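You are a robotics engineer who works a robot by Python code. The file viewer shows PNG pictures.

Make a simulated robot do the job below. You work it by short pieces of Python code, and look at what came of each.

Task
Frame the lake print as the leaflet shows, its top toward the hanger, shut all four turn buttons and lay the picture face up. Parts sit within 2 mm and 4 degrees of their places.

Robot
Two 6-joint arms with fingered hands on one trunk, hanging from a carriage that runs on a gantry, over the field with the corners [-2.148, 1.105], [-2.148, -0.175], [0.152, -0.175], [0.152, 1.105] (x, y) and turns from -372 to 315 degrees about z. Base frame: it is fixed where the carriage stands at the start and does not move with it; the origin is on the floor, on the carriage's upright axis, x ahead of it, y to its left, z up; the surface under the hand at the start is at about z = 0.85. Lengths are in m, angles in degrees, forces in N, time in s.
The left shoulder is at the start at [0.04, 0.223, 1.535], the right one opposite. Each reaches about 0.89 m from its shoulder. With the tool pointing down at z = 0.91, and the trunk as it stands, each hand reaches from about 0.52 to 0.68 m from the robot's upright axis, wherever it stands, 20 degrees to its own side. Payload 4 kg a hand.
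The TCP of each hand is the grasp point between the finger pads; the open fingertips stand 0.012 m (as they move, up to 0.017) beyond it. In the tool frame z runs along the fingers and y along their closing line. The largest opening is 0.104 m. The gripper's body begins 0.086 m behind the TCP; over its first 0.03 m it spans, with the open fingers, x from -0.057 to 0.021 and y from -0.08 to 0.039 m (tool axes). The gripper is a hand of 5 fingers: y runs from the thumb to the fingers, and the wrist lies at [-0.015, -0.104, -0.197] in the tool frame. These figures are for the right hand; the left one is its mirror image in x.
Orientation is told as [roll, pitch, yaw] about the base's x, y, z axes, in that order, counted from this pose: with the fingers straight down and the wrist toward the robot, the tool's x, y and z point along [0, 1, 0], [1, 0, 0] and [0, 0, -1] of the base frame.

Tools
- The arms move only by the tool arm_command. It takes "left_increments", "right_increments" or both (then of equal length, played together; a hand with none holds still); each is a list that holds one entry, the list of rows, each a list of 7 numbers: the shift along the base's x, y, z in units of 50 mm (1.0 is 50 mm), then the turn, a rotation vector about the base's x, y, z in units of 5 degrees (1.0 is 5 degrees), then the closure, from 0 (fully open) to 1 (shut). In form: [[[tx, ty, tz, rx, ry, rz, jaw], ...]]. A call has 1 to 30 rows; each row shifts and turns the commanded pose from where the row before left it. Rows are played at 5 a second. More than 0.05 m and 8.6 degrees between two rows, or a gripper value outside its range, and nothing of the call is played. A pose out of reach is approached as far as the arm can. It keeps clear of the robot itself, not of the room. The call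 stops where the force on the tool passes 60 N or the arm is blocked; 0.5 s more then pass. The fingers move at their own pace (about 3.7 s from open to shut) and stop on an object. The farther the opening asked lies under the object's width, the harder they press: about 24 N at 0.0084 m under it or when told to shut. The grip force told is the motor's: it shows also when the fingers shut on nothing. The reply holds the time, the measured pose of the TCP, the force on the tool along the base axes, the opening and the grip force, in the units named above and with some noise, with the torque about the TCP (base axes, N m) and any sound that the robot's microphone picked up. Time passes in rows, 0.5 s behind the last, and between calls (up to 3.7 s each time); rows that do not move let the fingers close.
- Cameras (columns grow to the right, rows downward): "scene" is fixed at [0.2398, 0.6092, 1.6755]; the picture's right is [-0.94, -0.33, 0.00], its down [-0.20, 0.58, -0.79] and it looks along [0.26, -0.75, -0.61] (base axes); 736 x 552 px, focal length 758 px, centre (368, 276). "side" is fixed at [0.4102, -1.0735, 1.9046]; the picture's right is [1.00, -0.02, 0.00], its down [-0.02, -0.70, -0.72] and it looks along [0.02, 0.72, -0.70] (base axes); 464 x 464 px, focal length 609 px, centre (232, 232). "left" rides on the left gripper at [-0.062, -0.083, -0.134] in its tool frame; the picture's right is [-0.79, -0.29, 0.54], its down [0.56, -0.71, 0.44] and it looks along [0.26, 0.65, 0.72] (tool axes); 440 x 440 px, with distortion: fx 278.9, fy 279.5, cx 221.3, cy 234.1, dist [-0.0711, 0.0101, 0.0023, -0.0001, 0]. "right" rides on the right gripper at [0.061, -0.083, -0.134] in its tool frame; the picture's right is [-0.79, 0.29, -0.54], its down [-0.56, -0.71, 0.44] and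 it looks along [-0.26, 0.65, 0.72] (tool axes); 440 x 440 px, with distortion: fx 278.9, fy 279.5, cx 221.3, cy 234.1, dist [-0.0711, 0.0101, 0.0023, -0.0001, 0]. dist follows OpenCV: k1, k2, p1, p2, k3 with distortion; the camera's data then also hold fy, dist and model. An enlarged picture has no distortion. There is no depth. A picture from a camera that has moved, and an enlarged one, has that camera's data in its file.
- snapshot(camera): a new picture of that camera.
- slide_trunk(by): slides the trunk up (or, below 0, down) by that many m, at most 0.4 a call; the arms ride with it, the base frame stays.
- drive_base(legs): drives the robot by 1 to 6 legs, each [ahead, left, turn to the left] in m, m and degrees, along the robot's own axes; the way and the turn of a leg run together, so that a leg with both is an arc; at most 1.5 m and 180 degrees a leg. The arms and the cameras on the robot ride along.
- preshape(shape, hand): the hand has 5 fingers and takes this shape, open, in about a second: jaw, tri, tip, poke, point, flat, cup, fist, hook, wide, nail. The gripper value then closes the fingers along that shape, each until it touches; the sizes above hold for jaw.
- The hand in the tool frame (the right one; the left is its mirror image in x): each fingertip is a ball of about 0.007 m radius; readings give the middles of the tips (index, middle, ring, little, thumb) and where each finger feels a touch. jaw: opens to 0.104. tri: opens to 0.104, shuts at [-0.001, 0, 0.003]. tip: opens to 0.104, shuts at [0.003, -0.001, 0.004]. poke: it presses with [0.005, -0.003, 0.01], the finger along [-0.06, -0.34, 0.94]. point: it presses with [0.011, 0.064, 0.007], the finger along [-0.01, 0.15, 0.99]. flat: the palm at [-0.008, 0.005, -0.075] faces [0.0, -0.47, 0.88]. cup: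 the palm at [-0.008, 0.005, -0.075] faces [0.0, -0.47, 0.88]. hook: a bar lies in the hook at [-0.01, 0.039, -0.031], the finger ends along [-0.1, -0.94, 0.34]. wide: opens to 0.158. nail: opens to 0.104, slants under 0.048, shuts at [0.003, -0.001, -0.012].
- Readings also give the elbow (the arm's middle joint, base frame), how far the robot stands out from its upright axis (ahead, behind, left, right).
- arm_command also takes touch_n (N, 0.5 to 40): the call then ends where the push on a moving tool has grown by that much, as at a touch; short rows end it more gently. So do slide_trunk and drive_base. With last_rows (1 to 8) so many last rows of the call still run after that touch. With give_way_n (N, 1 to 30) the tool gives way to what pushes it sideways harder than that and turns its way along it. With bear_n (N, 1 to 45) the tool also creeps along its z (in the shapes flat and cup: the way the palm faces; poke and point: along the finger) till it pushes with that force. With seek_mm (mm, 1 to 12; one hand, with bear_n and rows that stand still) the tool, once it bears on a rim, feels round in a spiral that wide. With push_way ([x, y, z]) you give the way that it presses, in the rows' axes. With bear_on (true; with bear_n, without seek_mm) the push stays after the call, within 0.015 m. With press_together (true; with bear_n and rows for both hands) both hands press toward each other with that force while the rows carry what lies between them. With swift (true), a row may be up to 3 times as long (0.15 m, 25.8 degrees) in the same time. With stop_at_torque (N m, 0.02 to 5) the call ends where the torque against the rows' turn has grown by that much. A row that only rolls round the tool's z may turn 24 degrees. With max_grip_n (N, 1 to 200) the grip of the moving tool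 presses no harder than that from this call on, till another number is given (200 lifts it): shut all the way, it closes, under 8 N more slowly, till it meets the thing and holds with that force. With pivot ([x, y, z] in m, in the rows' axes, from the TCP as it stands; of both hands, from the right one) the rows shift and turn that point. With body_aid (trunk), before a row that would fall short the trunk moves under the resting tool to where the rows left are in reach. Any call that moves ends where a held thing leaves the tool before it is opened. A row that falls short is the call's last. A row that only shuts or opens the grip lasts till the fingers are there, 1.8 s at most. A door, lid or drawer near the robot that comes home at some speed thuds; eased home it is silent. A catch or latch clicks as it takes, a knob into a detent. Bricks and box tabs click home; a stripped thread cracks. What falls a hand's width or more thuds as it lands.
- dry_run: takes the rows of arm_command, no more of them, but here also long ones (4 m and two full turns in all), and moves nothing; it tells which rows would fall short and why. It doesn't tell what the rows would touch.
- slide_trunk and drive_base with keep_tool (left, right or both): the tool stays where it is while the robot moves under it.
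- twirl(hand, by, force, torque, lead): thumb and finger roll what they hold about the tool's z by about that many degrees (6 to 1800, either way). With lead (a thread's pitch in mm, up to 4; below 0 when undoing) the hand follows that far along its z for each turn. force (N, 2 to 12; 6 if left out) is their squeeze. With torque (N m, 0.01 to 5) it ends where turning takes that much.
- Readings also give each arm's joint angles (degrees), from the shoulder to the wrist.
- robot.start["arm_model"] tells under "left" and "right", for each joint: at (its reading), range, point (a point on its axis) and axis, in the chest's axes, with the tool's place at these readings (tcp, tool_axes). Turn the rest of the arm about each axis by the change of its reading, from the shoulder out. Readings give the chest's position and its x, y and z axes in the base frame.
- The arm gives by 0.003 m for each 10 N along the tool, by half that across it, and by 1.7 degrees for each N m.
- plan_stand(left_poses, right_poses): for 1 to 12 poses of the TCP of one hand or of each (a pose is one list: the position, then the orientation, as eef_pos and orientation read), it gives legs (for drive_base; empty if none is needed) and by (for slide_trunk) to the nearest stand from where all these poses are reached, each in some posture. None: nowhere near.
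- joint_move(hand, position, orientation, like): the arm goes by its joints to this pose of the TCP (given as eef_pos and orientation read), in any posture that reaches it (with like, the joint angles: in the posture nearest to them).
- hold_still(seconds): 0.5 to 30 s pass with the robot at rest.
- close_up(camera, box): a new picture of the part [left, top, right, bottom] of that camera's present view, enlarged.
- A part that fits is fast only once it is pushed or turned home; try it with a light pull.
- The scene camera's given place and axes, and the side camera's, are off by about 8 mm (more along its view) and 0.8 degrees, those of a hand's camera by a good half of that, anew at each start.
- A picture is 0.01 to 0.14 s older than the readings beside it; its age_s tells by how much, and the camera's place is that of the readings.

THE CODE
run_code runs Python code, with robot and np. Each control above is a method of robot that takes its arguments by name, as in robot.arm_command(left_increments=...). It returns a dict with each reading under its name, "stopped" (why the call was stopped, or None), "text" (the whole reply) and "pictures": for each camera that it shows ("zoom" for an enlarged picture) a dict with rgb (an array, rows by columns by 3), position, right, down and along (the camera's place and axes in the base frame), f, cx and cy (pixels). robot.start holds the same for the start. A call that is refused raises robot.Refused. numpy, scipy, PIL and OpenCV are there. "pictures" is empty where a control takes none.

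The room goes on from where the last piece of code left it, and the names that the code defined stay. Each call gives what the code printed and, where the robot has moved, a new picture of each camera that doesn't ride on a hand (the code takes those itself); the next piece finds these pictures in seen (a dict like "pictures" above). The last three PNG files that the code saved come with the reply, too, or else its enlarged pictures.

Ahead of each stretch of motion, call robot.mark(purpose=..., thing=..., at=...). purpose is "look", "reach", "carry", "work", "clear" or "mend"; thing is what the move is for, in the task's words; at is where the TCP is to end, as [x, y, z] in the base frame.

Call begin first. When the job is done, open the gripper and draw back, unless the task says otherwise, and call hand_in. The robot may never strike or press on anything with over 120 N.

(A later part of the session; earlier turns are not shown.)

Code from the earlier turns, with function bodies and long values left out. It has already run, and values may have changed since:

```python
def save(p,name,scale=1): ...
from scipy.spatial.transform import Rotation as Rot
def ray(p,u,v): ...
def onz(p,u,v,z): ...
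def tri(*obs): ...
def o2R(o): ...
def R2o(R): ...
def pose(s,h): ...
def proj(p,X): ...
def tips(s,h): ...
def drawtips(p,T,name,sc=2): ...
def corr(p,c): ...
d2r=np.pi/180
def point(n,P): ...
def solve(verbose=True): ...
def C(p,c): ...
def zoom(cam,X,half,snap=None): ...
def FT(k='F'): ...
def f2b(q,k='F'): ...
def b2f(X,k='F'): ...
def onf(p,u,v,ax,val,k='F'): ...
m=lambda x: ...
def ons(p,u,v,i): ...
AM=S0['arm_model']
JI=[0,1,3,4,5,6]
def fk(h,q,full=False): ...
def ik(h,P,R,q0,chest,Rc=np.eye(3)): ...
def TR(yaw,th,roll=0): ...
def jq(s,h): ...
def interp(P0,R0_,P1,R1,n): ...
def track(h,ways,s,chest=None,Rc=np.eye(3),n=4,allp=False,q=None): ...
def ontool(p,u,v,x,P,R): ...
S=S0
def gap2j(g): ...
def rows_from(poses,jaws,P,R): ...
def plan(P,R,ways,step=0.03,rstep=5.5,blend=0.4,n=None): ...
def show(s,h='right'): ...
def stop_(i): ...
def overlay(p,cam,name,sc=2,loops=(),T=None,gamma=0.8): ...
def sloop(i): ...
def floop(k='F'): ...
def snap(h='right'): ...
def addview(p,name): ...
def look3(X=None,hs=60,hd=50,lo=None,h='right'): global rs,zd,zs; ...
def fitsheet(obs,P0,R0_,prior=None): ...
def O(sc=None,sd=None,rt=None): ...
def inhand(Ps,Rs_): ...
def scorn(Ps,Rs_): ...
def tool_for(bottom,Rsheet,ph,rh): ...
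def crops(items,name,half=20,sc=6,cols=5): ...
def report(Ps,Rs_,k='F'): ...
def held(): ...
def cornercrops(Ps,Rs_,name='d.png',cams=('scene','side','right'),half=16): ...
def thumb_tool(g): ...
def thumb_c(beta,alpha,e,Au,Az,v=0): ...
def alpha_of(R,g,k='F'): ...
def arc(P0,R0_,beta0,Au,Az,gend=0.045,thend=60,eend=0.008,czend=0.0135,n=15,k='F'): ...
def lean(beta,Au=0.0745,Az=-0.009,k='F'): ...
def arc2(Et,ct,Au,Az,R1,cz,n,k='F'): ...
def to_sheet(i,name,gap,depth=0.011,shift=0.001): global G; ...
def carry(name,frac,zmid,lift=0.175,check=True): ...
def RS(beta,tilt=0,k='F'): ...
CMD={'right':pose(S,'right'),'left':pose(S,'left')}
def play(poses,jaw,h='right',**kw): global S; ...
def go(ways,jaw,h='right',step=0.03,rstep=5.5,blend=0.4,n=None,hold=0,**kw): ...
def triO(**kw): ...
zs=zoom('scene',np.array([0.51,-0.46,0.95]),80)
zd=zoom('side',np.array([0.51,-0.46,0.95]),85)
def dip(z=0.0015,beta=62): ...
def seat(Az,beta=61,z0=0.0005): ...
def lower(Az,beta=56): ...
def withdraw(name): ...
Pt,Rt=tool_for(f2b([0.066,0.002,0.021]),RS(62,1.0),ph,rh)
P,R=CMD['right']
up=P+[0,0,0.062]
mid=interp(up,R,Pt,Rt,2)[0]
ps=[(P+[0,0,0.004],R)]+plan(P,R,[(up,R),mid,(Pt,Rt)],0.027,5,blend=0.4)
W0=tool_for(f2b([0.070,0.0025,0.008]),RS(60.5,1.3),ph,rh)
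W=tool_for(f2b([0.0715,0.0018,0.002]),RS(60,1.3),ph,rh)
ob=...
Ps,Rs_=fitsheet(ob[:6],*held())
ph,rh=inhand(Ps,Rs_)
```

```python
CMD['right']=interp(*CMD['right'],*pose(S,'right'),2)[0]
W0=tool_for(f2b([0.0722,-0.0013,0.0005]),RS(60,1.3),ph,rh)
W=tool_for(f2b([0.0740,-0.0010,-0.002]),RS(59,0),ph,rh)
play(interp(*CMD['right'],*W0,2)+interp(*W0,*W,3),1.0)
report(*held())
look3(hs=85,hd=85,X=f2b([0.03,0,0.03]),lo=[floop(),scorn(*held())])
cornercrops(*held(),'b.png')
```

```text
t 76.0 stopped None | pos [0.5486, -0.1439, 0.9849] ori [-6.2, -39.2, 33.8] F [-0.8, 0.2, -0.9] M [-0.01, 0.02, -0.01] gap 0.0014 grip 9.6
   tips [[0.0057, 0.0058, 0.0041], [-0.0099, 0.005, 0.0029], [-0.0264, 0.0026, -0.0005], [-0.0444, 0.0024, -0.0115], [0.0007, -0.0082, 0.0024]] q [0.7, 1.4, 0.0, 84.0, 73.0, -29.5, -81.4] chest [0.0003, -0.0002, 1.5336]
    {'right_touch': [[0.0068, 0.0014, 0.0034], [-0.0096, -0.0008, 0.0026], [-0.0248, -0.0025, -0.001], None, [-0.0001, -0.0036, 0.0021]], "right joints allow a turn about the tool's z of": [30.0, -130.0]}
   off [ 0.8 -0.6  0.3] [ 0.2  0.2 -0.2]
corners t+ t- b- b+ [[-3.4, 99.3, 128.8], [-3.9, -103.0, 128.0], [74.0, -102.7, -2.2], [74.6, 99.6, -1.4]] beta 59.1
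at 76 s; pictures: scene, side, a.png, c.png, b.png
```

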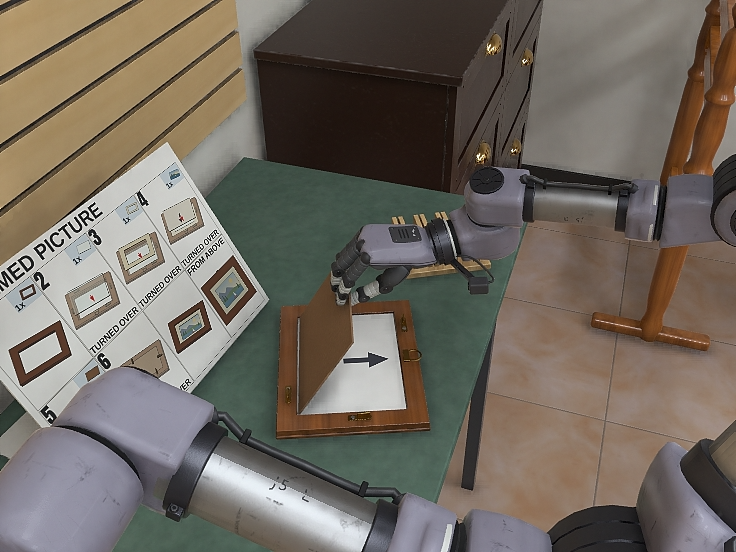

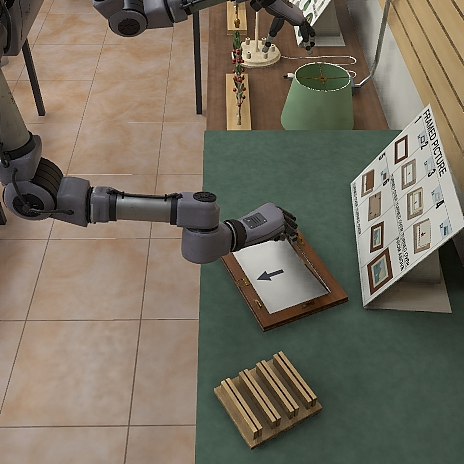

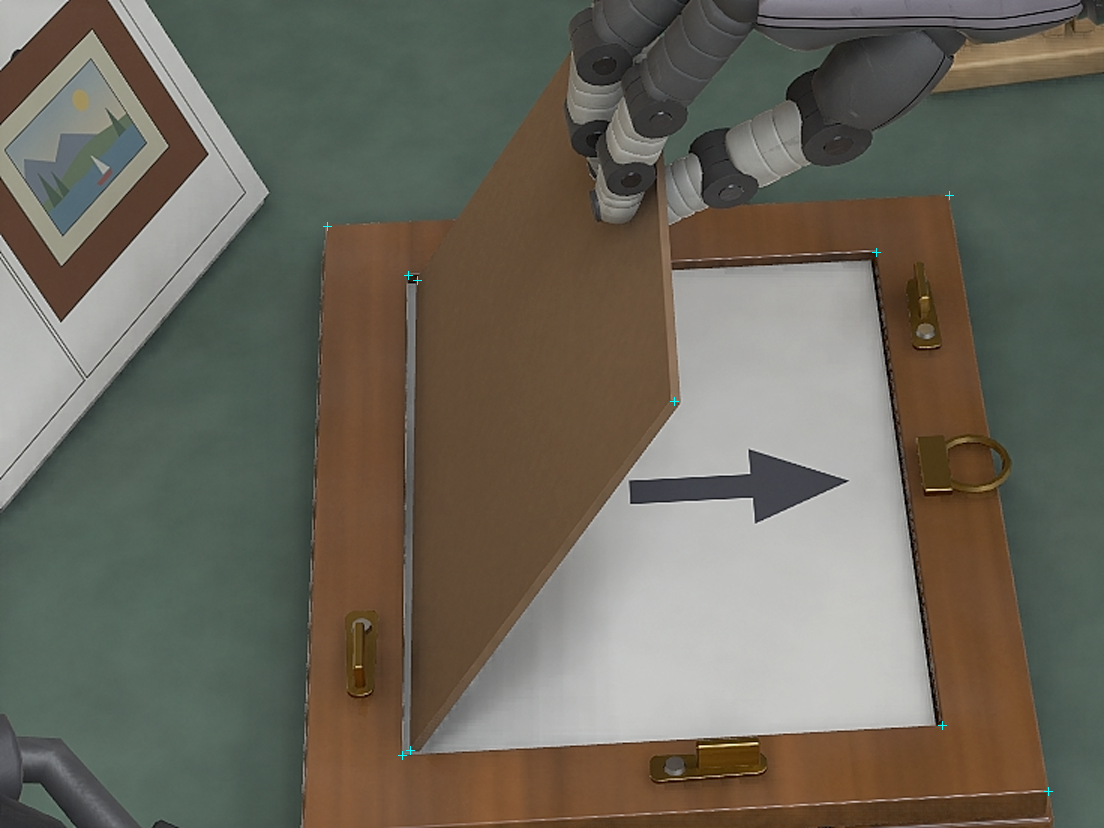

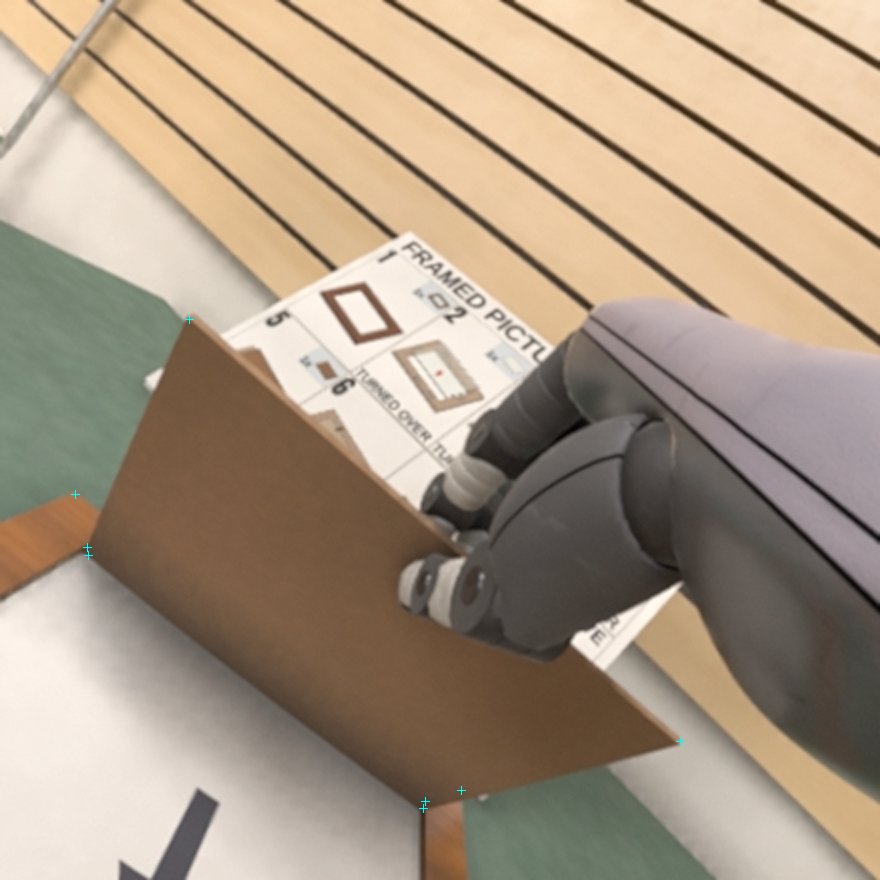

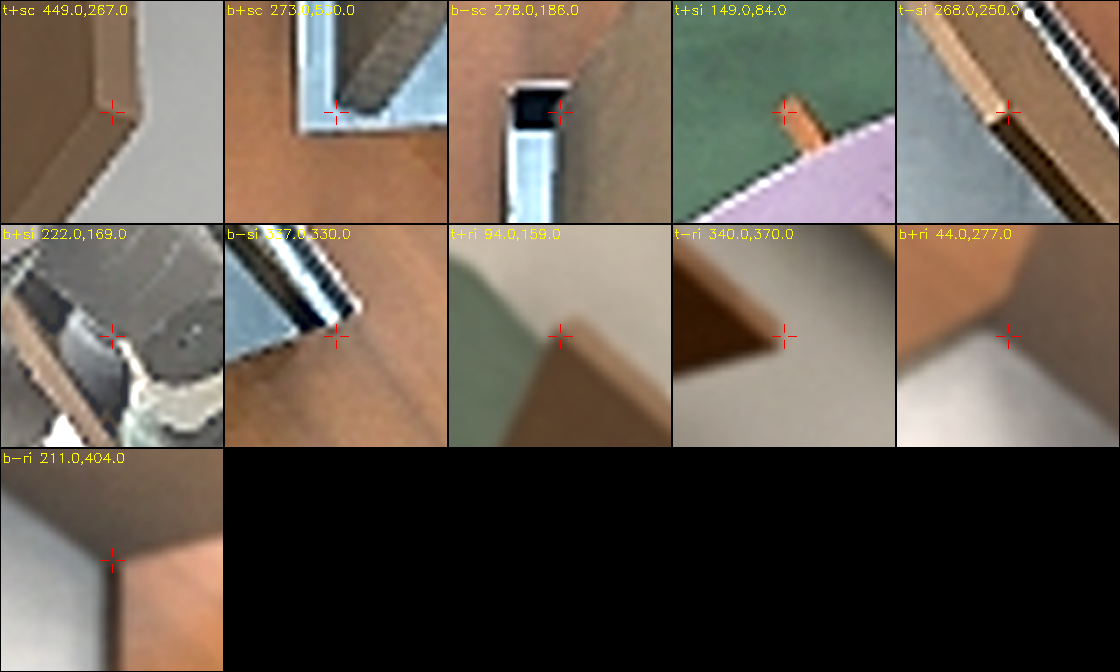

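```python
lower(-0.003,beta=55)
```

```text
de 15.3 e0 10.3 alpha 49 beta end 9.9 c0 [-10.1  -1.4 104.2] c end [-75.8  -1.4  13. ]
t 79.7 stopped None | pos [0.4983, -0.1624, 0.8948] ori [-0.2, -24.3, 26.4] F [0.0, -1.3, 0.0] M [-0.02, -0.02, -0.02] gap 0.0426 grip 0.1
   tips [[0.0077, 0.0272, 0.0043], [-0.0103, 0.028, 0.003], [-0.028, 0.0274, 0.0], [-0.049, 0.0286, -0.0119], [-0.0001, -0.0304, 0.0033]] q [-0.2, -0.6, 0.0, 75.3, 55.0, -27.6, -65.8] chest [0.0003, -0.0002, 1.5336]
    {'right_touch': [None, None, None, None, [-0.0004, -0.0236, -0.0019]], "right joints allow a turn about the tool's z of": [20.0, -140.0]}
   off [-0.3  0.8  0.6] [-0.  -0.3  0.3]
[-77.8  -0.9  12.2]
at 80 s; pictures: scene, side, a.png, b.png, c.png
```

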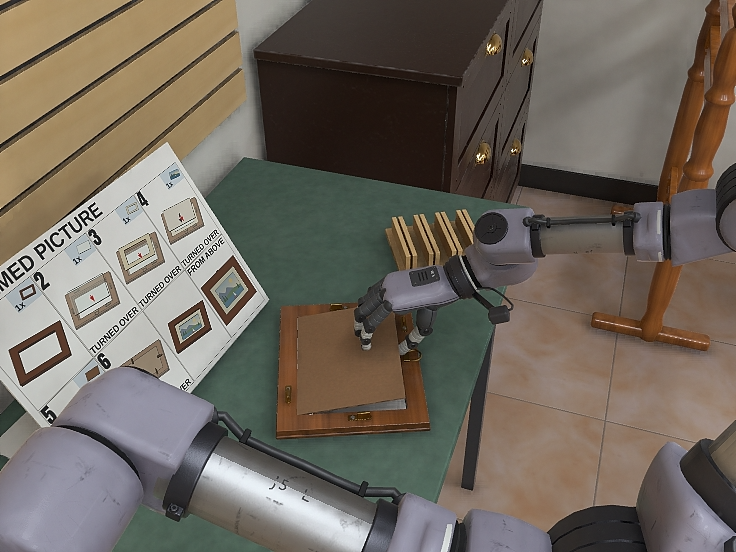

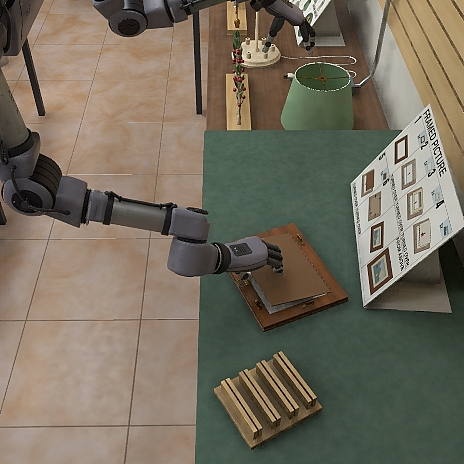

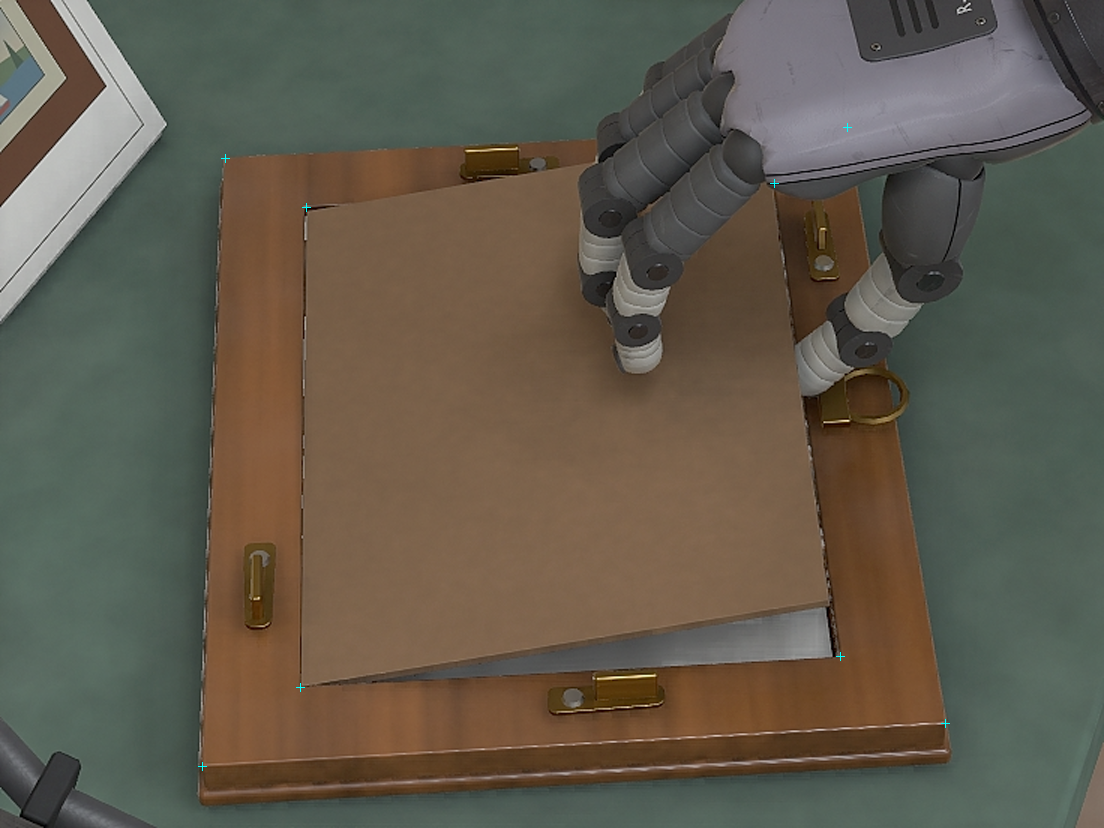

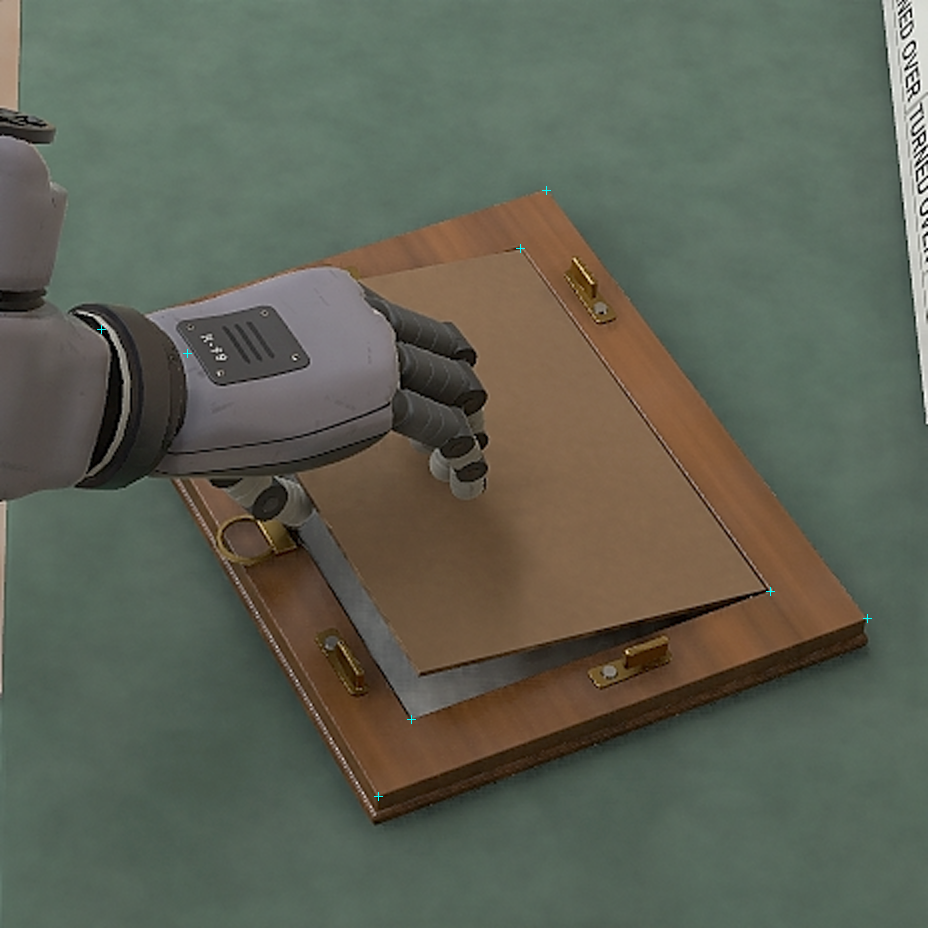

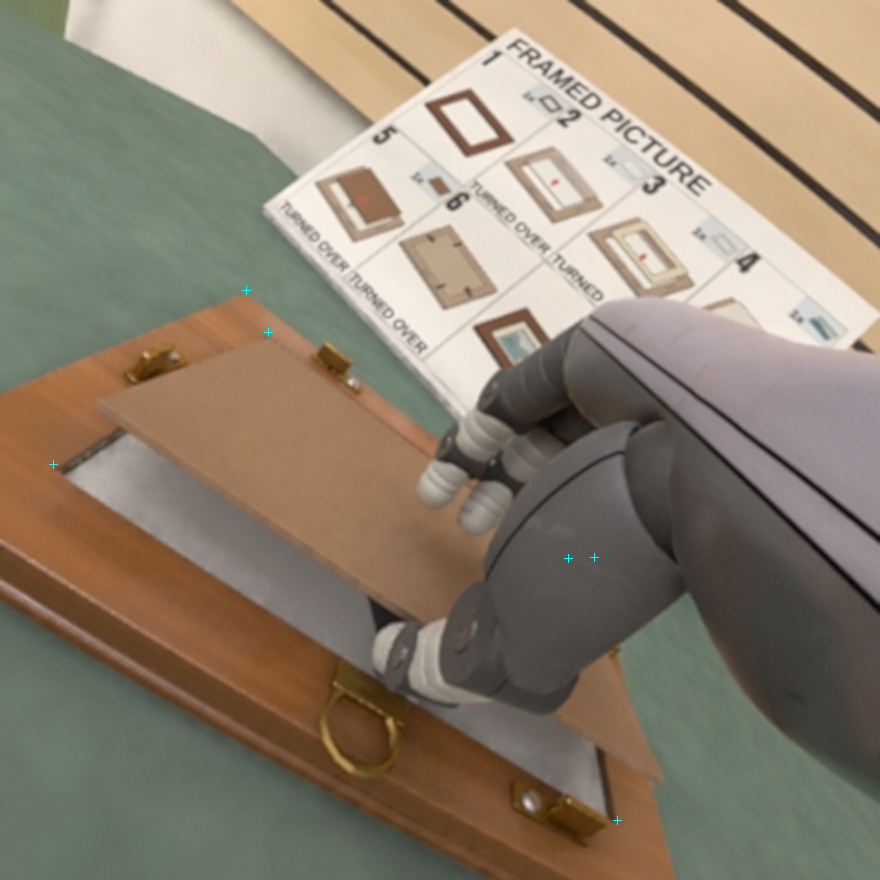

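```python
withdraw('backing board')
```

```text
t 81.1 stopped None | pos [0.4872, -0.169, 0.8945] ori [-0.3, -24.2, 26.4] F [0.6, -0.2, -0.3] M [0.02, 0.0, -0.01] gap 0.042 grip 0.0
   tips [[0.0077, 0.0272, 0.0043], [-0.0103, 0.028, 0.003], [-0.028, 0.0274, 0.0], [-0.049, 0.0286, -0.0119], [-0.0001, -0.0286, 0.0031]] q [-2.0, 0.1, 0.0, 77.3, 55.4, -27.8, -65.6] chest [0.0003, -0.0003, 1.5336]
    {"right joints allow a turn about the tool's z of": [20.0, -140.0]}
   off [-0.3 -1.3 -0.9] [-0.1 -0.2  0.2]
[-89.   -2.6  12.8]
at 81 s; pictures: scene, side, a.png, b.png, c.png
```

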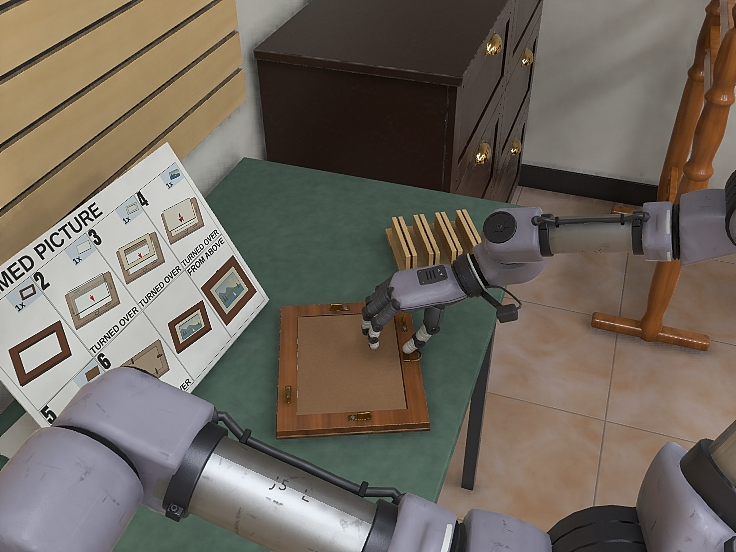

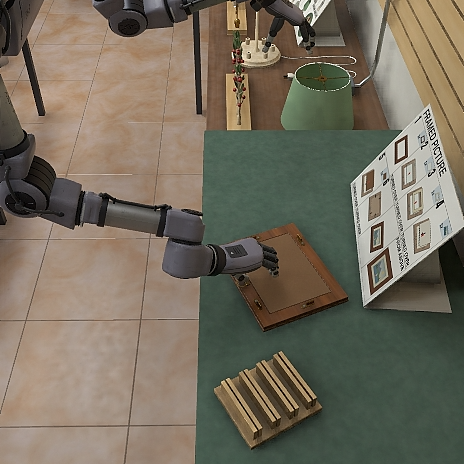

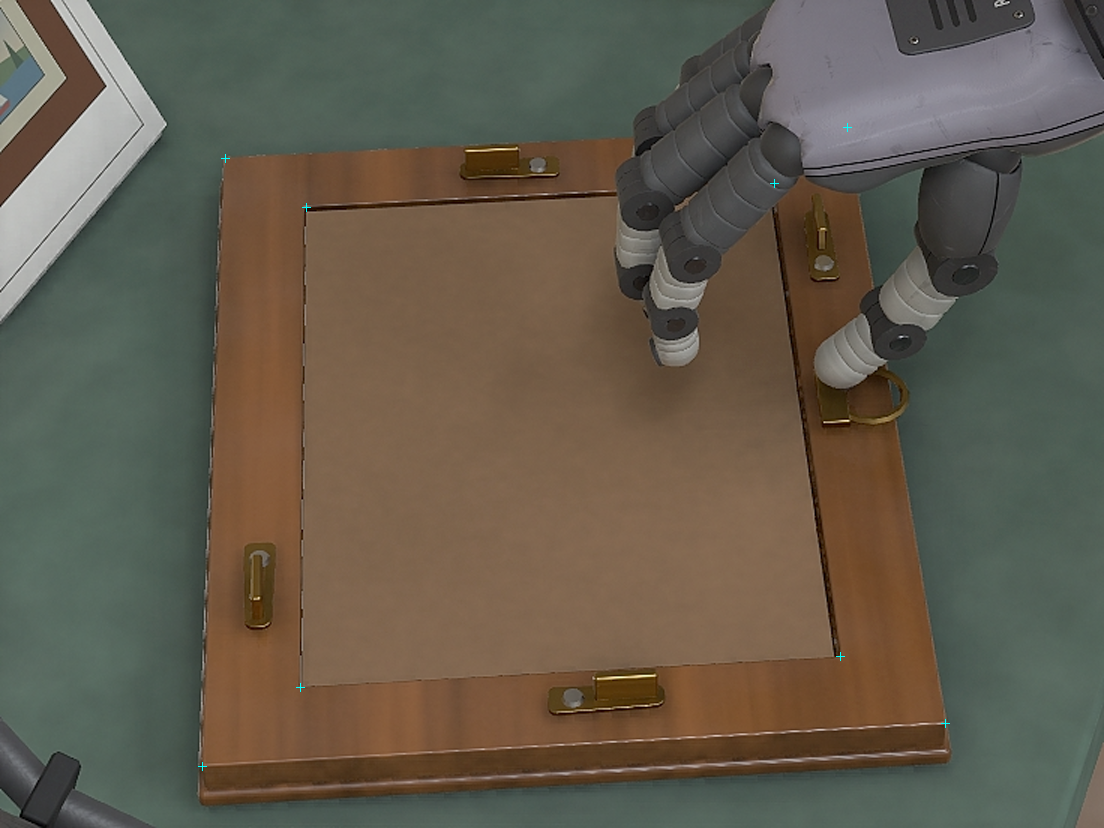

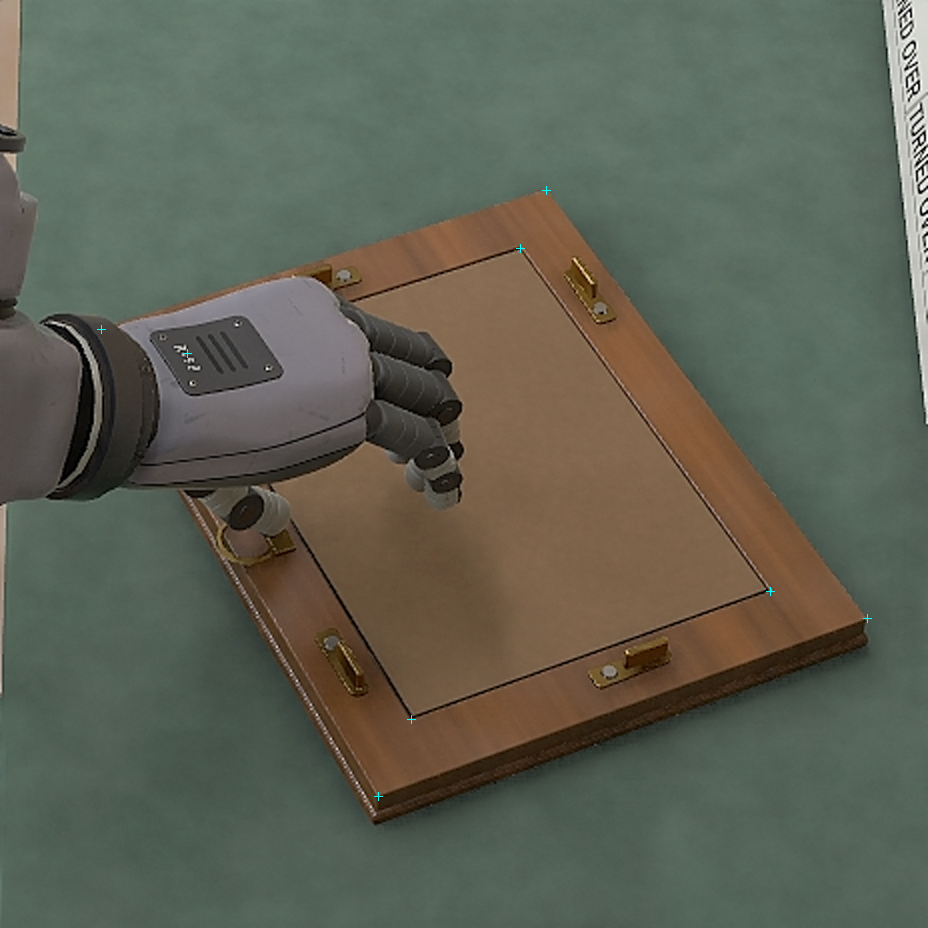

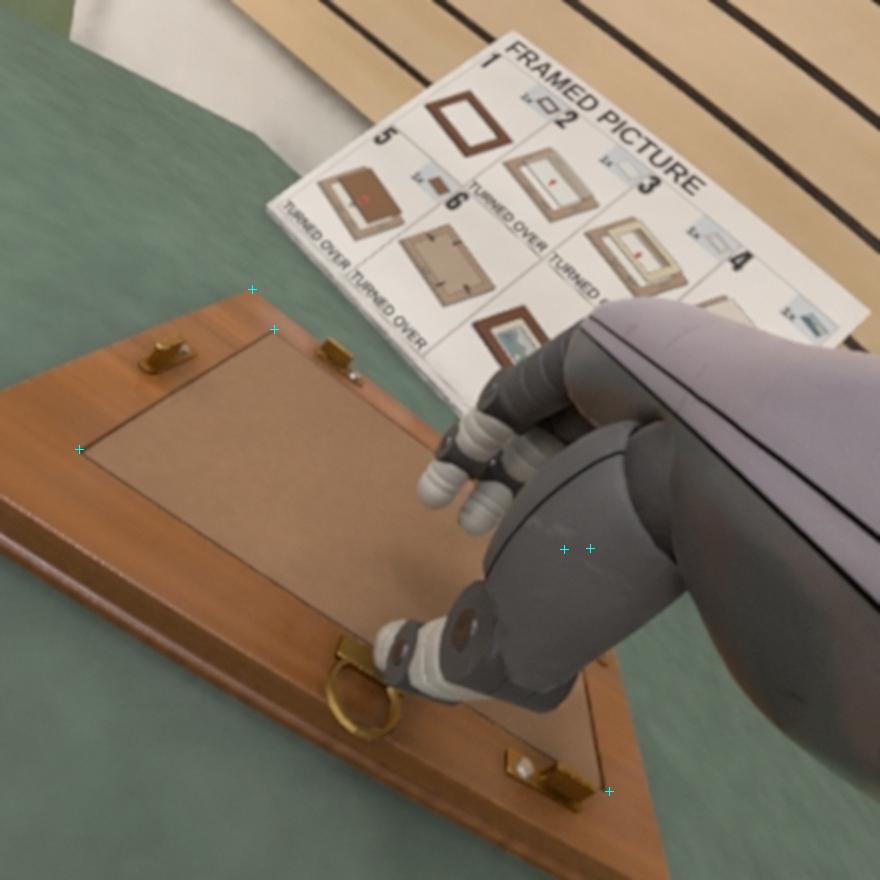

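```python
for dz,dx,yw in [(-0.17,0,15),(-0.17,0,23),(-0.22,0,15),(-0.22,0,5)]:
    print('---',dz,dx,yw);ch=np.array([dx,0,1.5336+dz])
    q,e=ik('right',*pose(S,'right'),jq(S,'right'),ch)
    print('left',np.round(ik('left',*pose(S,'left'),jq(S,'left'),ch)[0]))
    ways=[(f2b([-0.1,-0.077,0.012]),TR(26,72)),(f2b([0.02,-0.125,0.012]),TR(26,72)),(f2b([-0.02,0.125,0.012]),TR(36,72)),(f2b([0.1,0.075,0.012]),TR(36,72)),([0.54,-0.15,0.865],TR(26,72)),
      ([0.29,-0.22,0.92],TR(yw,30)),([0.29,-0.22,0.86],TR(yw,15)),([0.345,-0.2,0.86],TR(yw,15)),([0.40,-0.19,0.99],TR(yw,45)),([0.52,-0.16,1.045],TR(yw,90)),([0.42,-0.18,1.045],TR(yw,90)),([0.52,-0.16,1.02],TR(yw,118)),([0.6,-0.14,0.89],TR(yw,120))]
    track('right',ways,S,chest=ch,n=8,q=q)
```

```text
[ 0.54  -0.155  0.988] [ 0. 29. 15.] q [-51. 147. 112.   4.   3. 135.] err 143.2 elbow [ 0.28 -0.41  1.47]
[ 0.55  -0.152  0.971] [ 0. 29. 15.] q [-52. 147. 111.   5.   3. 133.] err 152.6 elbow [ 0.29 -0.41  1.47]
[ 0.56  -0.15   0.955] [ 0. 29. 15.] q [-53. 147. 110.   6.   3. 132.] err 162.9 elbow [ 0.29 -0.41  1.46]
[ 0.57  -0.148  0.939] [ 0. 29. 15.] q [-55. 147. 109.   7.   3. 132.] err 173.8 elbow [ 0.29 -0.41  1.46]
[ 0.58  -0.145  0.922] [-0. 29. 15.] q [-56. 147. 108.   7.   3. 131.] err 185.4 elbow [ 0.3  -0.41  1.45]
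[ 0.59  -0.143  0.906] [ 0. 30. 15.] q [-58. 147. 106.   8.   4. 130.] err 197.5 elbow [ 0.3  -0.41  1.44]
[ 0.6  -0.14  0.89] [-0. 30. 15.] q [-59. 147. 105.  10.   4. 128.] err 210.0 elbow [ 0.3  -0.41  1.44]
--- -0.22 0 5
left [  40.   28.   99.   29. -101.    4.]
[ 0.484 -0.253  0.879] [  0. -18.  26.] q [ -6.  14. 117.  33. -58. -22.] err 0.0 elbow [ 0.03 -0.31  0.98]
[ 0.613 -0.25   0.879] [ -0. -18.  26.] q [ 16.   8.  91.  33. -58. -29.] err 0.0 elbow [ 0.16 -0.27  1.  ]
[ 0.495 -0.063  0.879] [  0. -18.  35.] q [ -0. -23. 111.  13. -68. -45.] err 3.9 elbow [ 0.07 -0.09  1.  ]
[ 0.479 -0.036  0.879] [ -0. -18.  36.] q [ -2. -23. 111.  17. -69. -47.] err 24.6 elbow [ 0.06 -0.09  1.  ]
[ 0.495 -0.036  0.879] [  0. -18.  36.] q [  1. -23. 108.  16. -68. -46.] err 20.3 elbow [ 0.08 -0.09  1.  ]
[ 0.511 -0.035  0.879] [  0. -18.  36.] q [  3. -23. 105.  15. -67. -45.] err 15.7 elbow [ 0.09 -0.09  1.  ]
[ 0.527 -0.035  0.879] [  0. -18.  36.] q [  6. -23. 103.  14. -66. -44.] err 10.9 elbow [ 0.1  -0.09  1.  ]
[ 0.544 -0.035  0.879] [  0. -18.  36.] q [  8. -23. 100.  13. -65. -43.] err 5.9 elbow [ 0.11 -0.09  1.  ]
[ 0.609 -0.035  0.879] [  0. -18.  36.] q [ 19. -20.  86.  13. -59. -40.] err 0.0 elbow [ 0.17 -0.11  1.02]
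[ 0.54  -0.15   0.865] [  0. -18.  26.] q [  4.  -9. 105.  17. -60. -31.] err 0.0 elbow [ 0.09 -0.17  0.98]
[ 0.321 -0.211  0.913] [ -1. -55.   9.] q [-48.   9. 137.  91.  -1. -86.] err 21.2 elbow [-0.19 -0.28  1.06]
[ 0.29 -0.22  0.92] [ -0. -60.   5.] q [-53.   8. 141.  86.   2. -81.] err 53.1 elbow [-0.21 -0.27  1.08]
[ 0.29  -0.22   0.913] [  0. -62.   5.] q [-52.   8. 140.  86.   2. -81.] err 64.2 elbow [-0.21 -0.27  1.08]
[ 0.29  -0.22   0.905] [  0. -64.   5.] q [-51.   8. 139.  87.   2. -82.] err 75.2 elbow [-0.21 -0.27  1.07]
[ 0.29  -0.22   0.898] [ -0. -66.   5.] q [-50.   7. 139.  87.   1. -83.] err 86.4 elbow [-0.2  -0.27  1.07]
[ 0.29 -0.22  0.89] [ -0. -68.   5.] q [-49.   7. 138.  87.   1. -83.] err 97.5 elbow [-0.2  -0.27  1.07]
[ 0.29  -0.22   0.883] [ -0. -69.   5.] q [-48.   7. 137.  88.   1. -84.] err 108.7 elbow [-0.2  -0.26  1.06]
[ 0.29  -0.22   0.875] [ -0. -71.   5.] q [-48.   6. 137.  88.   1. -84.] err 120.0 elbow [-0.19 -0.26  1.06]
[ 0.29  -0.22   0.867] [ -0. -73.   5.] q [-47.   6. 136.  89.   0. -85.] err 131.2 elbow [-0.19 -0.26  1.06]
[ 0.29 -0.22  0.86] [ -0. -75.   5.] q [-46.   6. 135.  89.   0. -86.] err 142.5 elbow [-0.19 -0.26  1.05]
[ 0.297 -0.218  0.86 ] [  0. -75.   5.] q [-45.   5. 135.  91.  -0. -88.] err 140.0 elbow [-0.18 -0.26  1.05]
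[ 0.304 -0.215  0.86 ] [  0. -75.   5.] q [-44.   5. 134.  93.  -1. -90.] err 137.6 elbow [-0.18 -0.25  1.05]
[ 0.311 -0.212  0.86 ] [  0. -75.   5.] q [-43.   4. 133.  94.  -2. -91.] err 135.2 elbow [-0.17 -0.25  1.04]
[ 0.318 -0.21   0.86 ] [  0. -75.   5.] q [-42.   4. 133.  95.  -2. -93.] err 132.8 elbow [-0.17 -0.25  1.04]
[ 0.324 -0.208  0.86 ] [  0. -75.   5.] q [-41.   4. 132.  97.  -3. -95.] err 130.4 elbow [-0.16 -0.24  1.04]
[ 0.331 -0.205  0.86 ] [  0. -75.   5.] q [-40.   3. 131.  98.  -3. -97.] err 128.1 elbow [-0.16 -0.24  1.03]
[ 0.338 -0.202  0.86 ] [  0. -75.   5.] q [-39.   3. 130. 100.  -4. -98.] err 125.8 elbow [-0.15 -0.24  1.03]
[ 0.345 -0.2    0.86 ] [  0. -75.   5.] q [ -38.    3.  130.  101.   -4. -100.] err 123.5 elbow [-0.15 -0.24  1.03]
[ 0.352 -0.199  0.876] [ -0. -71.   5.] q [-39.   3. 130. 100.  -4. -98.] err 97.9 elbow [-0.15 -0.24  1.03]
[ 0.359 -0.198  0.892] [  0. -68.   5.] q [-39.   3. 131.  99.  -3. -97.] err 72.2 elbow [-0.15 -0.24  1.03]
[ 0.366 -0.196  0.909] [  0. -64.   5.] q [-39.   3. 132.  98.  -3. -95.] err 46.5 elbow [-0.15 -0.24  1.03]
[ 0.372 -0.195  0.925] [ -0. -60.   5.] q [-39.   3. 133.  97.  -3. -94.] err 20.8 elbow [-0.15 -0.24  1.03]
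[ 0.4  -0.19  0.99] [  0. -45.   5.] q [ -33.   27.  141.  164.   27. -142.] err 11.5 elbow [-0.1  -0.38  1.04]
[ 0.415 -0.186  0.997] [ -0. -39.   5.] q [ -32.   30.  143.  164.   32. -139.] err 40.2 elbow [-0.09 -0.4   1.05]
[ 0.43  -0.182  1.004] [ -0. -34.   5.] q [ -31.   33.  144.  164.   36. -136.] err 70.2 elbow [-0.08 -0.41  1.05]
[ 0.445 -0.179  1.011] [  0. -28.   5.] q [ -30.   33.  144.  164.   38. -136.] err 101.0 elbow [-0.08 -0.41  1.05]
[ 0.46  -0.175  1.018] [ -0. -22.   5.] q [ -10.   -4.  137.  164.   64. -172.] err 105.1 elbow [ 0.01 -0.2   0.97]
[ 0.475 -0.171  1.024] [ -0. -17.   5.] q [  -1.   -6.  134.  164.   77. -172.] err 110.9 elbow [ 0.07 -0.19  0.97]
[ 0.49  -0.168  1.031] [ -0. -11.   5.] q [   8.   -7.  130.  164.   88. -172.] err 113.6 elbow [ 0.12 -0.18  0.98]
[ 0.505 -0.164  1.038] [-0. -6.  5.] q [  16.   -8.  124.  164.   97. -172.] err 114.1 elbow [ 0.16 -0.18  0.99]
[ 0.52  -0.16   1.045] [-0.  0.  5.] q [  23.   -8.  118.  164.  104. -172.] err 113.0 elbow [ 0.2  -0.17  1.01]
[ 0.508 -0.162  1.045] [0. 0. 5.] q [  22.   -8.  121.  164.  105. -172.] err 115.4 elbow [ 0.19 -0.18  1.01]
[ 0.495 -0.165  1.045] [0. 0. 5.] q [  20.   -8.  124.  164.  106. -172.] err 117.7 elbow [ 0.18 -0.18  1.  ]
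[ 0.482 -0.168  1.045] [0. 0. 5.] q [  18.   -7.  126.  164.  107. -172.] err 119.9 elbow [ 0.17 -0.18  1.  ]
[ 0.47  -0.17   1.045] [0. 0. 5.] q [  16.   -7.  129.  164.  108. -172.] err 122.0 elbow [ 0.17 -0.18  0.99]
[ 0.458 -0.172  1.045] [0. 0. 5.] q [  15.   -7.  132.  164.  108. -172.] err 124.0 elbow [ 0.16 -0.18  0.99]
[ 0.445 -0.175  1.045] [0. 0. 5.] q [  13.   -6.  134.  164.  109. -172.] err 125.9 elbow [ 0.14 -0.19  0.99]
[ 0.432 -0.178  1.045] [0. 0. 5.] q [  11.   -6.  137.  164.  110. -172.] err 127.7 elbow [ 0.13 -0.19  0.98]
[ 0.42  -0.18   1.045] [0. 0. 5.] q [   9.   -5.  140.  164.  110. -172.] err 129.3 elbow [ 0.12 -0.19  0.98]
[ 0.432 -0.178  1.042] [-0.  3.  5.] q [  13.   -6.  135.  164.  113. -172.] err 128.3 elbow [ 0.15 -0.19  0.99]
[ 0.445 -0.175  1.039] [0. 7. 5.] q [  17.   -6.  130.  164.  115. -172.] err 126.8 elbow [ 0.17 -0.18  0.99]
[ 0.458 -0.172  1.036] [ 0. 10.  5.] q [  19.   -7.  124.  164.  115. -172.] err 125.3 elbow [ 0.18 -0.18  1.  ]
[ 0.47  -0.17   1.032] [-0. 14.  5.] q [  22.   -7.  118.  164.  115. -172.] err 123.8 elbow [ 0.2  -0.18  1.01]
[ 0.483 -0.168  1.029] [ 0. 18.  5.] q [  25.   -8.  112.  164.  115. -172.] err 122.2 elbow [ 0.21 -0.18  1.02]
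[ 0.495 -0.165  1.026] [ 0. 21.  5.] q [  29.   -8.  105.  164.  115. -172.] err 120.4 elbow [ 0.23 -0.17  1.03]
[ 0.508 -0.162  1.023] [ 0. 25.  5.] q [  33.   -8.   98.  164.  115. -172.] err 118.3 elbow [ 0.25 -0.17  1.04]
[ 0.52 -0.16  1.02] [ 0. 28.  5.] q [  37.   -8.   90.  164.  115. -172.] err 115.6 elbow [ 0.27 -0.17  1.06]
[ 0.53  -0.158  1.004] [ 0. 28.  5.] q [  38.   -8.   87.  164.  115. -172.] err 108.4 elbow [ 0.27 -0.17  1.06]
[ 0.54  -0.155  0.988] [ 0. 29.  5.] q [  39.   -8.   84.  164.  115. -172.] err 103.3 elbow [ 0.28 -0.17  1.07]
[ 0.55  -0.152  0.971] [-0. 29.  5.] q [  39.   -8.   80.  164.  112. -172.] err 99.4 elbow [ 0.28 -0.17  1.07]
[ 0.56  -0.15   0.955] [-0. 29.  5.] q [  40.   -8.   75.  164.  108. -172.] err 95.5 elbow [ 0.28 -0.17  1.07]
[ 0.57  -0.148  0.939] [-0. 29.  5.] q [  41.   -8.   70.  164.  104. -172.] err 91.5 elbow [ 0.29 -0.17  1.08]
[ 0.58  -0.145  0.922] [ 0. 29.  5.] q [  43.   -8.   64.  164.  100. -172.] err 87.4 elbow [ 0.29 -0.18  1.09]
[ 0.59  -0.143  0.906] [ 0. 30.  5.] q [  45.   -8.   57.  164.   96. -172.] err 83.1 elbow [ 0.3  -0.18  1.1 ]
[ 0.6  -0.14  0.89] [-0. 30.  5.] q [  48.   -8.   48.  164.   91. -172.] err 78.7 elbow [ 0.32 -0.18  1.11]
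at 81 s; pictures: none, as the robot has not moved
```

```python
import itertools,time
_M=AM['right'];_A=[np.array(_M['axis'][j])/np.linalg.norm(_M['axis'][j]) for j in JI];_P=[np.array(_M['point'][j]) for j in JI];_Q=np.array(_M['at'])[JI];RG=np.array(_M['range'])[JI]
_K=[np.array([[0,-a[2],a[1]],[a[2],0,-a[0]],[-a[1],a[0],0]]) for a in _A];_K2=[k@k for k in _K];_T=np.array(_M['tcp']);_TA=np.array(_M['tool_axes']).T;I3=np.eye(3)
def fik(P,R,q):
    q=q.copy()
    for it in range(12):
        Rr=I3;t=np.zeros(3);ax=[];pt=[]
        for i in range(6):
            ax.append(Rr@_A[i]);pt.append(Rr@_P[i]+t);th=(q[i]-_Q[i])*d2r
            Rj=I3+np.sin(th)*_K[i]+(1-np.cos(th))*_K2[i];t=Rr@(_P[i]-Rj@_P[i])+t;Rr=Rr@Rj
        p=Rr@_T+t;E=R@(Rr@_TA).T;e=np.r_[P-p,0.5*np.array([E[2,1]-E[1,2],E[0,2]-E[2,0],E[1,0]-E[0,1]])]
        if np.abs(e).max()<5e-4: return q,True
        ax=np.array(ax);J=np.vstack([np.cross(ax,p-np.array(pt)).T,ax.T]);dq=np.linalg.solve(J.T@J+1e-6*np.eye(6),J.T@e)/d2r
        q+=dq*min(1,25/np.abs(dq).max())
    return q,False
def evalpath(ps,q,ch,Rc=I3):
    Q=[]
    for p,r_ in ps:
        q,ok=fik(Rc.T@(p-ch),Rc.T@r_,q)
        if not ok: return None
        Q.append(q)
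    return np.array(Q)
def dense(ways,n=5):
    ps=[(np.array(ways[0][0],float),ways[0][1])]
    for P1,R1 in ways[1:]: ps+=interp(*ps[-1],np.array(P1,float),R1,n)
    return ps
def flipways(gy,yw,yw2,th0):
    d=np.array([np.cos(yw*d2r),np.sin(yw*d2r),0]);d2=np.array([np.cos(yw2*d2r),np.sin(yw2*d2r),0]);g=np.array([0.345,gy,0.859]);Z=np.array([0,0,1.]);h=g+0.188*d
    f=np.array([0.385+0.13*abs(d2[1]),h[1]-0.03,0.859])
    return [(g-0.04*d+0.05*Z,TR(yw,th0+15)),(g-0.045*d,TR(yw,th0)),(g,TR(yw,th0)),(h+0.188*(-0.707*d+0.707*Z),TR(yw,45)),(h+0.19*Z,TR(yw,90)),(f+0.19*Z,TR(yw2,90)),(f+0.188*(0.55*d2+0.83*Z),TR(yw2,116)),(f+0.2*d2+0.025*Z,TR(yw2,120))]
res=[];t0=time.time();P0,R0c=pose(S,'right');ch0=np.array(S['chest position'])
for dz,bx,hd,gy,yw,th0 in itertools.product([-0.1,-0.14,-0.18],[0,-0.07],[0,-15],[-0.15,-0.22,-0.28],[20,30,40],[20]):
    ch=np.array([bx,0,1.5336+dz]);Rc=Rot.from_euler('z',hd,degrees=True).as_matrix()
    Q=evalpath(dense([(Rc@(P0-ch0)+ch,Rc@R0c),([0.54,gy+0.08,0.87],TR(35,72))]+flipways(gy,yw,yw,th0)),jq(S,'right'),ch,Rc)
    if Q is None: continue
    mg=np.minimum(Q-RG[:,0],RG[:,1]-Q).min(0);sing=np.abs(Q[5:,4]).min()
    res.append((round(min(mg.min(),sing)),dz,bx,hd,gy,yw,th0,np.round(mg).tolist(),round(sing)))
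res.sort(reverse=True)
for r_ in res[:12]: print(r_)
print('no drive:')
for r_ in [x for x in res if x[2]==0 and x[3]==0][:14]: print(r_)
print(time.time()-t0)
```

```text
no drive:
1.5771307945251465
at 81 s; pictures: none, as the robot has not moved
```

```python
ch=np.array([0,0,1.5336-0.16]);q=jq(S,'right')
for i,(p,r_) in enumerate(dense([(P0-ch0+ch,R0c),([0.54,-0.14,0.87],TR(35,72))]+flipways(-0.22,30,30,20))):
    q,ok=fik(p-ch,r_,q);w=p+r_@[-0.015,-0.104,-0.197]
    if i%5==0 or not ok: print(i,np.round(p,3),np.round(R2o(r_)),np.round(q),ok,np.round(w,2),round(np.linalg.norm(w-ch-[0.04,-0.223,0]),3))
```

```text
0 [ 0.487 -0.169  0.734] [ -0. -24.  26.] [ -2.   0.  78.  55. -28. -65.] True [ 0.34 -0.26  0.87] 0.584
5 [ 0.54 -0.14  0.87] [ -0. -18.  35.] [  5.  -5.  95.  30. -56. -43.] True [ 0.42 -0.24  1.03] 0.514
10 [ 0.31  -0.24   0.909] [  0. -55.  30.] [ -39.   37.  102.  175.  -37. -147.] True [ 0.13 -0.36  0.94] 0.467
15 [ 0.306 -0.242  0.859] [ -0. -70.  30.] [ -26.   25.   74.  170.  -68. -149.] True [ 0.12 -0.37  0.83] 0.569
20 [ 0.345 -0.22   0.859] [  0. -70.  30.] [ -22.   22.   74.  165.  -64. -147.] True [ 0.16 -0.34  0.83] 0.571
25 [ 0.393 -0.192  0.992] [  0. -45.  30.] [-31.  18. 133.  61. -25. -45.] True [ 0.22 -0.31  1.06] 0.372
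30 [ 0.508 -0.126  1.049] [ 0.  0. 30.] [  19.  -22.  114.   -4. -101.  -31.] True [ 0.43 -0.19  1.25] 0.407
35 [ 0.45  -0.156  1.049] [ 0.  0. 30.] [  12.  -20.  127.   -1. -107.  -32.] True [ 0.37 -0.22  1.25] 0.351
40 [ 0.54  -0.104  1.015] [-0. 26. 30.] [  35.  -23.   81.  -16. -106.  -24.] True [ 0.54 -0.12  1.24] 0.529
45 [ 0.623 -0.056  0.884] [-0. 30. 30.] [ 73. -18. -16.  -5. -52.  -8.] False [ 0.64 -0.06  1.11] 0.674
at 81 s; pictures: none, as the robot has not moved
```

```python
def flipways(gy,yw,yw2,th0,fy2):
    d=np.array([np.cos(yw*d2r),np.sin(yw*d2r),0]);d2=np.array([np.cos(yw2*d2r),np.sin(yw2*d2r),0]);g=np.array([0.345,gy,0.859]);Z=np.array([0,0,1.]);h=g+0.188*d
    f=np.array([0.385+0.13*abs(d2[1]),fy2,0.859]);ar=lambda b:h+0.188*(-np.cos(b*d2r)*d+np.sin(b*d2r)*Z)
    return [(g-0.04*d+0.05*Z,TR(yw,th0+15)),(g-0.045*d,TR(yw,th0)),(g,TR(yw,th0)),(ar(25),TR(yw,th0+15)),(ar(45),TR(yw,50)),(ar(68),TR(yw,68)),(h+0.19*Z,TR(yw,90)),(f+0.19*Z,TR(yw2,90)),(f+0.188*(0.55*d2+0.83*Z),TR(yw2,114)),(f+0.2*d2+0.025*Z,TR(yw2,118))]
res=[];t0=time.time()
for dz,bx,hd,gy,yw,th0 in itertools.product([-0.1,-0.13,-0.16],[0,0.05],[0,15,-15],[-0.05,-0.12,-0.2,-0.27],[15,30,45],[25]):
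    ch=np.array([bx,0,1.5336+dz]);Rc=Rot.from_euler('z',hd,degrees=True).as_matrix()
    Q=evalpath(dense([(Rc@(P0-ch0)+ch,Rc@R0c),([0.54,gy+0.08,0.87],TR(35,72))]+flipways(gy,yw,5,th0,min(gy+0.05,-0.1))),jq(S,'right'),ch,Rc)
    if Q is None: continue
    mg=np.minimum(Q-RG[:,0],RG[:,1]-Q).min(0);sing=np.abs(Q[5:,4]).min()
    res.append((round(min(mg.min(),sing/2)),dz,bx,hd,gy,yw,th0,np.round(mg).tolist(),round(sing)))
res.sort(reverse=True)
for r_ in res[:14]: print(r_)
print('no drive:')
for r_ in [x for x in res if x[2]==0 and x[3]==0][:14]: print(r_)
print(time.time()-t0)
```

```text
(8, -0.1, 0, 0, -0.27, 45, 25, [39.0, 8.0, 11.0, 10.0, 12.0, 34.0], 29)
(5, -0.13, 0, 0, -0.27, 45, 25, [36.0, 7.0, 8.0, 5.0, 7.0, 37.0], 24)
(4, -0.1, 0.05, 0, -0.27, 45, 25, [30.0, 5.0, 4.0, 4.0, 9.0, 31.0], 22)
(-2, -0.13, 0.05, 0, -0.27, 45, 25, [28.0, 3.0, 0.0, -2.0, 4.0, 33.0], 15)
(-2, -0.16, 0, 0, -0.27, 45, 25, [32.0, 6.0, 6.0, -2.0, 2.0, 38.0], 18)
(-5, -0.1, 0, 0, -0.27, 30, 25, [32.0, 8.0, 11.0, -5.0, 12.0, 25.0], 15)
(-11, -0.13, 0, 0, -0.27, 30, 25, [29.0, 7.0, 8.0, -11.0, 7.0, 26.0], 9)
(-12, -0.1, 0, 15, -0.12, 45, 25, [26.0, -12.0, 9.0, -0.0, 10.0, 20.0], 18)
(-14, -0.1, 0, 15, -0.05, 30, 25, [24.0, -14.0, 9.0, -5.0, 10.0, 5.0], 16)
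(-15, -0.1, 0.05, -15, -0.27, 45, 25, [48.0, -15.0, 15.0, 28.0, 14.0, 40.0], 53)
(-15, -0.1, 0.05, -15, -0.27, 30, 25, [39.0, -15.0, 15.0, 16.0, 17.0, 34.0], 37)
(-15, -0.1, 0.05, -15, -0.27, 15, 25, [33.0, -15.0, 15.0, 4.0, 17.0, 22.0], 23)
(-15, -0.1, 0, 0, -0.2, 45, 25, [38.0, -15.0, 15.0, 14.0, 15.0, 33.0], 35)
(-15, -0.1, 0, 0, -0.2, 30, 25, [32.0, -15.0, 15.0, 2.0, 15.0, 22.0], 21)
no drive:
(8, -0.1, 0, 0, -0.27, 45, 25, [39.0, 8.0, 11.0, 10.0, 12.0, 34.0], 29)
(5, -0.13, 0, 0, -0.27, 45, 25, [36.0, 7.0, 8.0, 5.0, 7.0, 37.0], 24)
(-2, -0.16, 0, 0, -0.27, 45, 25, [32.0, 6.0, 6.0, -2.0, 2.0, 38.0], 18)
(-5, -0.1, 0, 0, -0.27, 30, 25, [32.0, 8.0, 11.0, -5.0, 12.0, 25.0], 15)
(-11, -0.13, 0, 0, -0.27, 30, 25, [29.0, 7.0, 8.0, -11.0, 7.0, 26.0], 9)
(-15, -0.1, 0, 0, -0.2, 45, 25, [38.0, -15.0, 15.0, 14.0, 15.0, 33.0], 35)
(-15, -0.1, 0, 0, -0.2, 30, 25, [32.0, -15.0, 15.0, 2.0, 15.0, 22.0], 21)
(-18, -0.13, 0, 0, -0.2, 45, 25, [35.0, -18.0, 12.0, 11.0, 11.0, 36.0], 32)
(-18, -0.13, 0, 0, -0.2, 30, 25, [29.0, -18.0, 11.0, -0.0, 11.0, 23.0], 19)
(-20, -0.16, 0, 0, -0.2, 45, 25, [32.0, -20.0, 8.0, 8.0, 6.0, 37.0], 28)
(-20, -0.16, 0, 0, -0.2, 30, 25, [26.0, -20.0, 7.0, -4.0, 6.0, 24.0], 16)
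(-30, -0.1, 0, 0, -0.05, 30, 25, [30.0, -30.0, 6.0, 16.0, 19.0, 18.0], 33)
(-30, -0.1, 0, 0, -0.12, 45, 25, [37.0, -30.0, 6.0, 20.0, 19.0, 33.0], 40)
(-30, -0.1, 0, 0, -0.12, 30, 25, [31.0, -30.0, 6.0, 9.0, 19.0, 20.0], 29)
3.0047688484191895
at 81 s; pictures: none, as the robot has not moved
```

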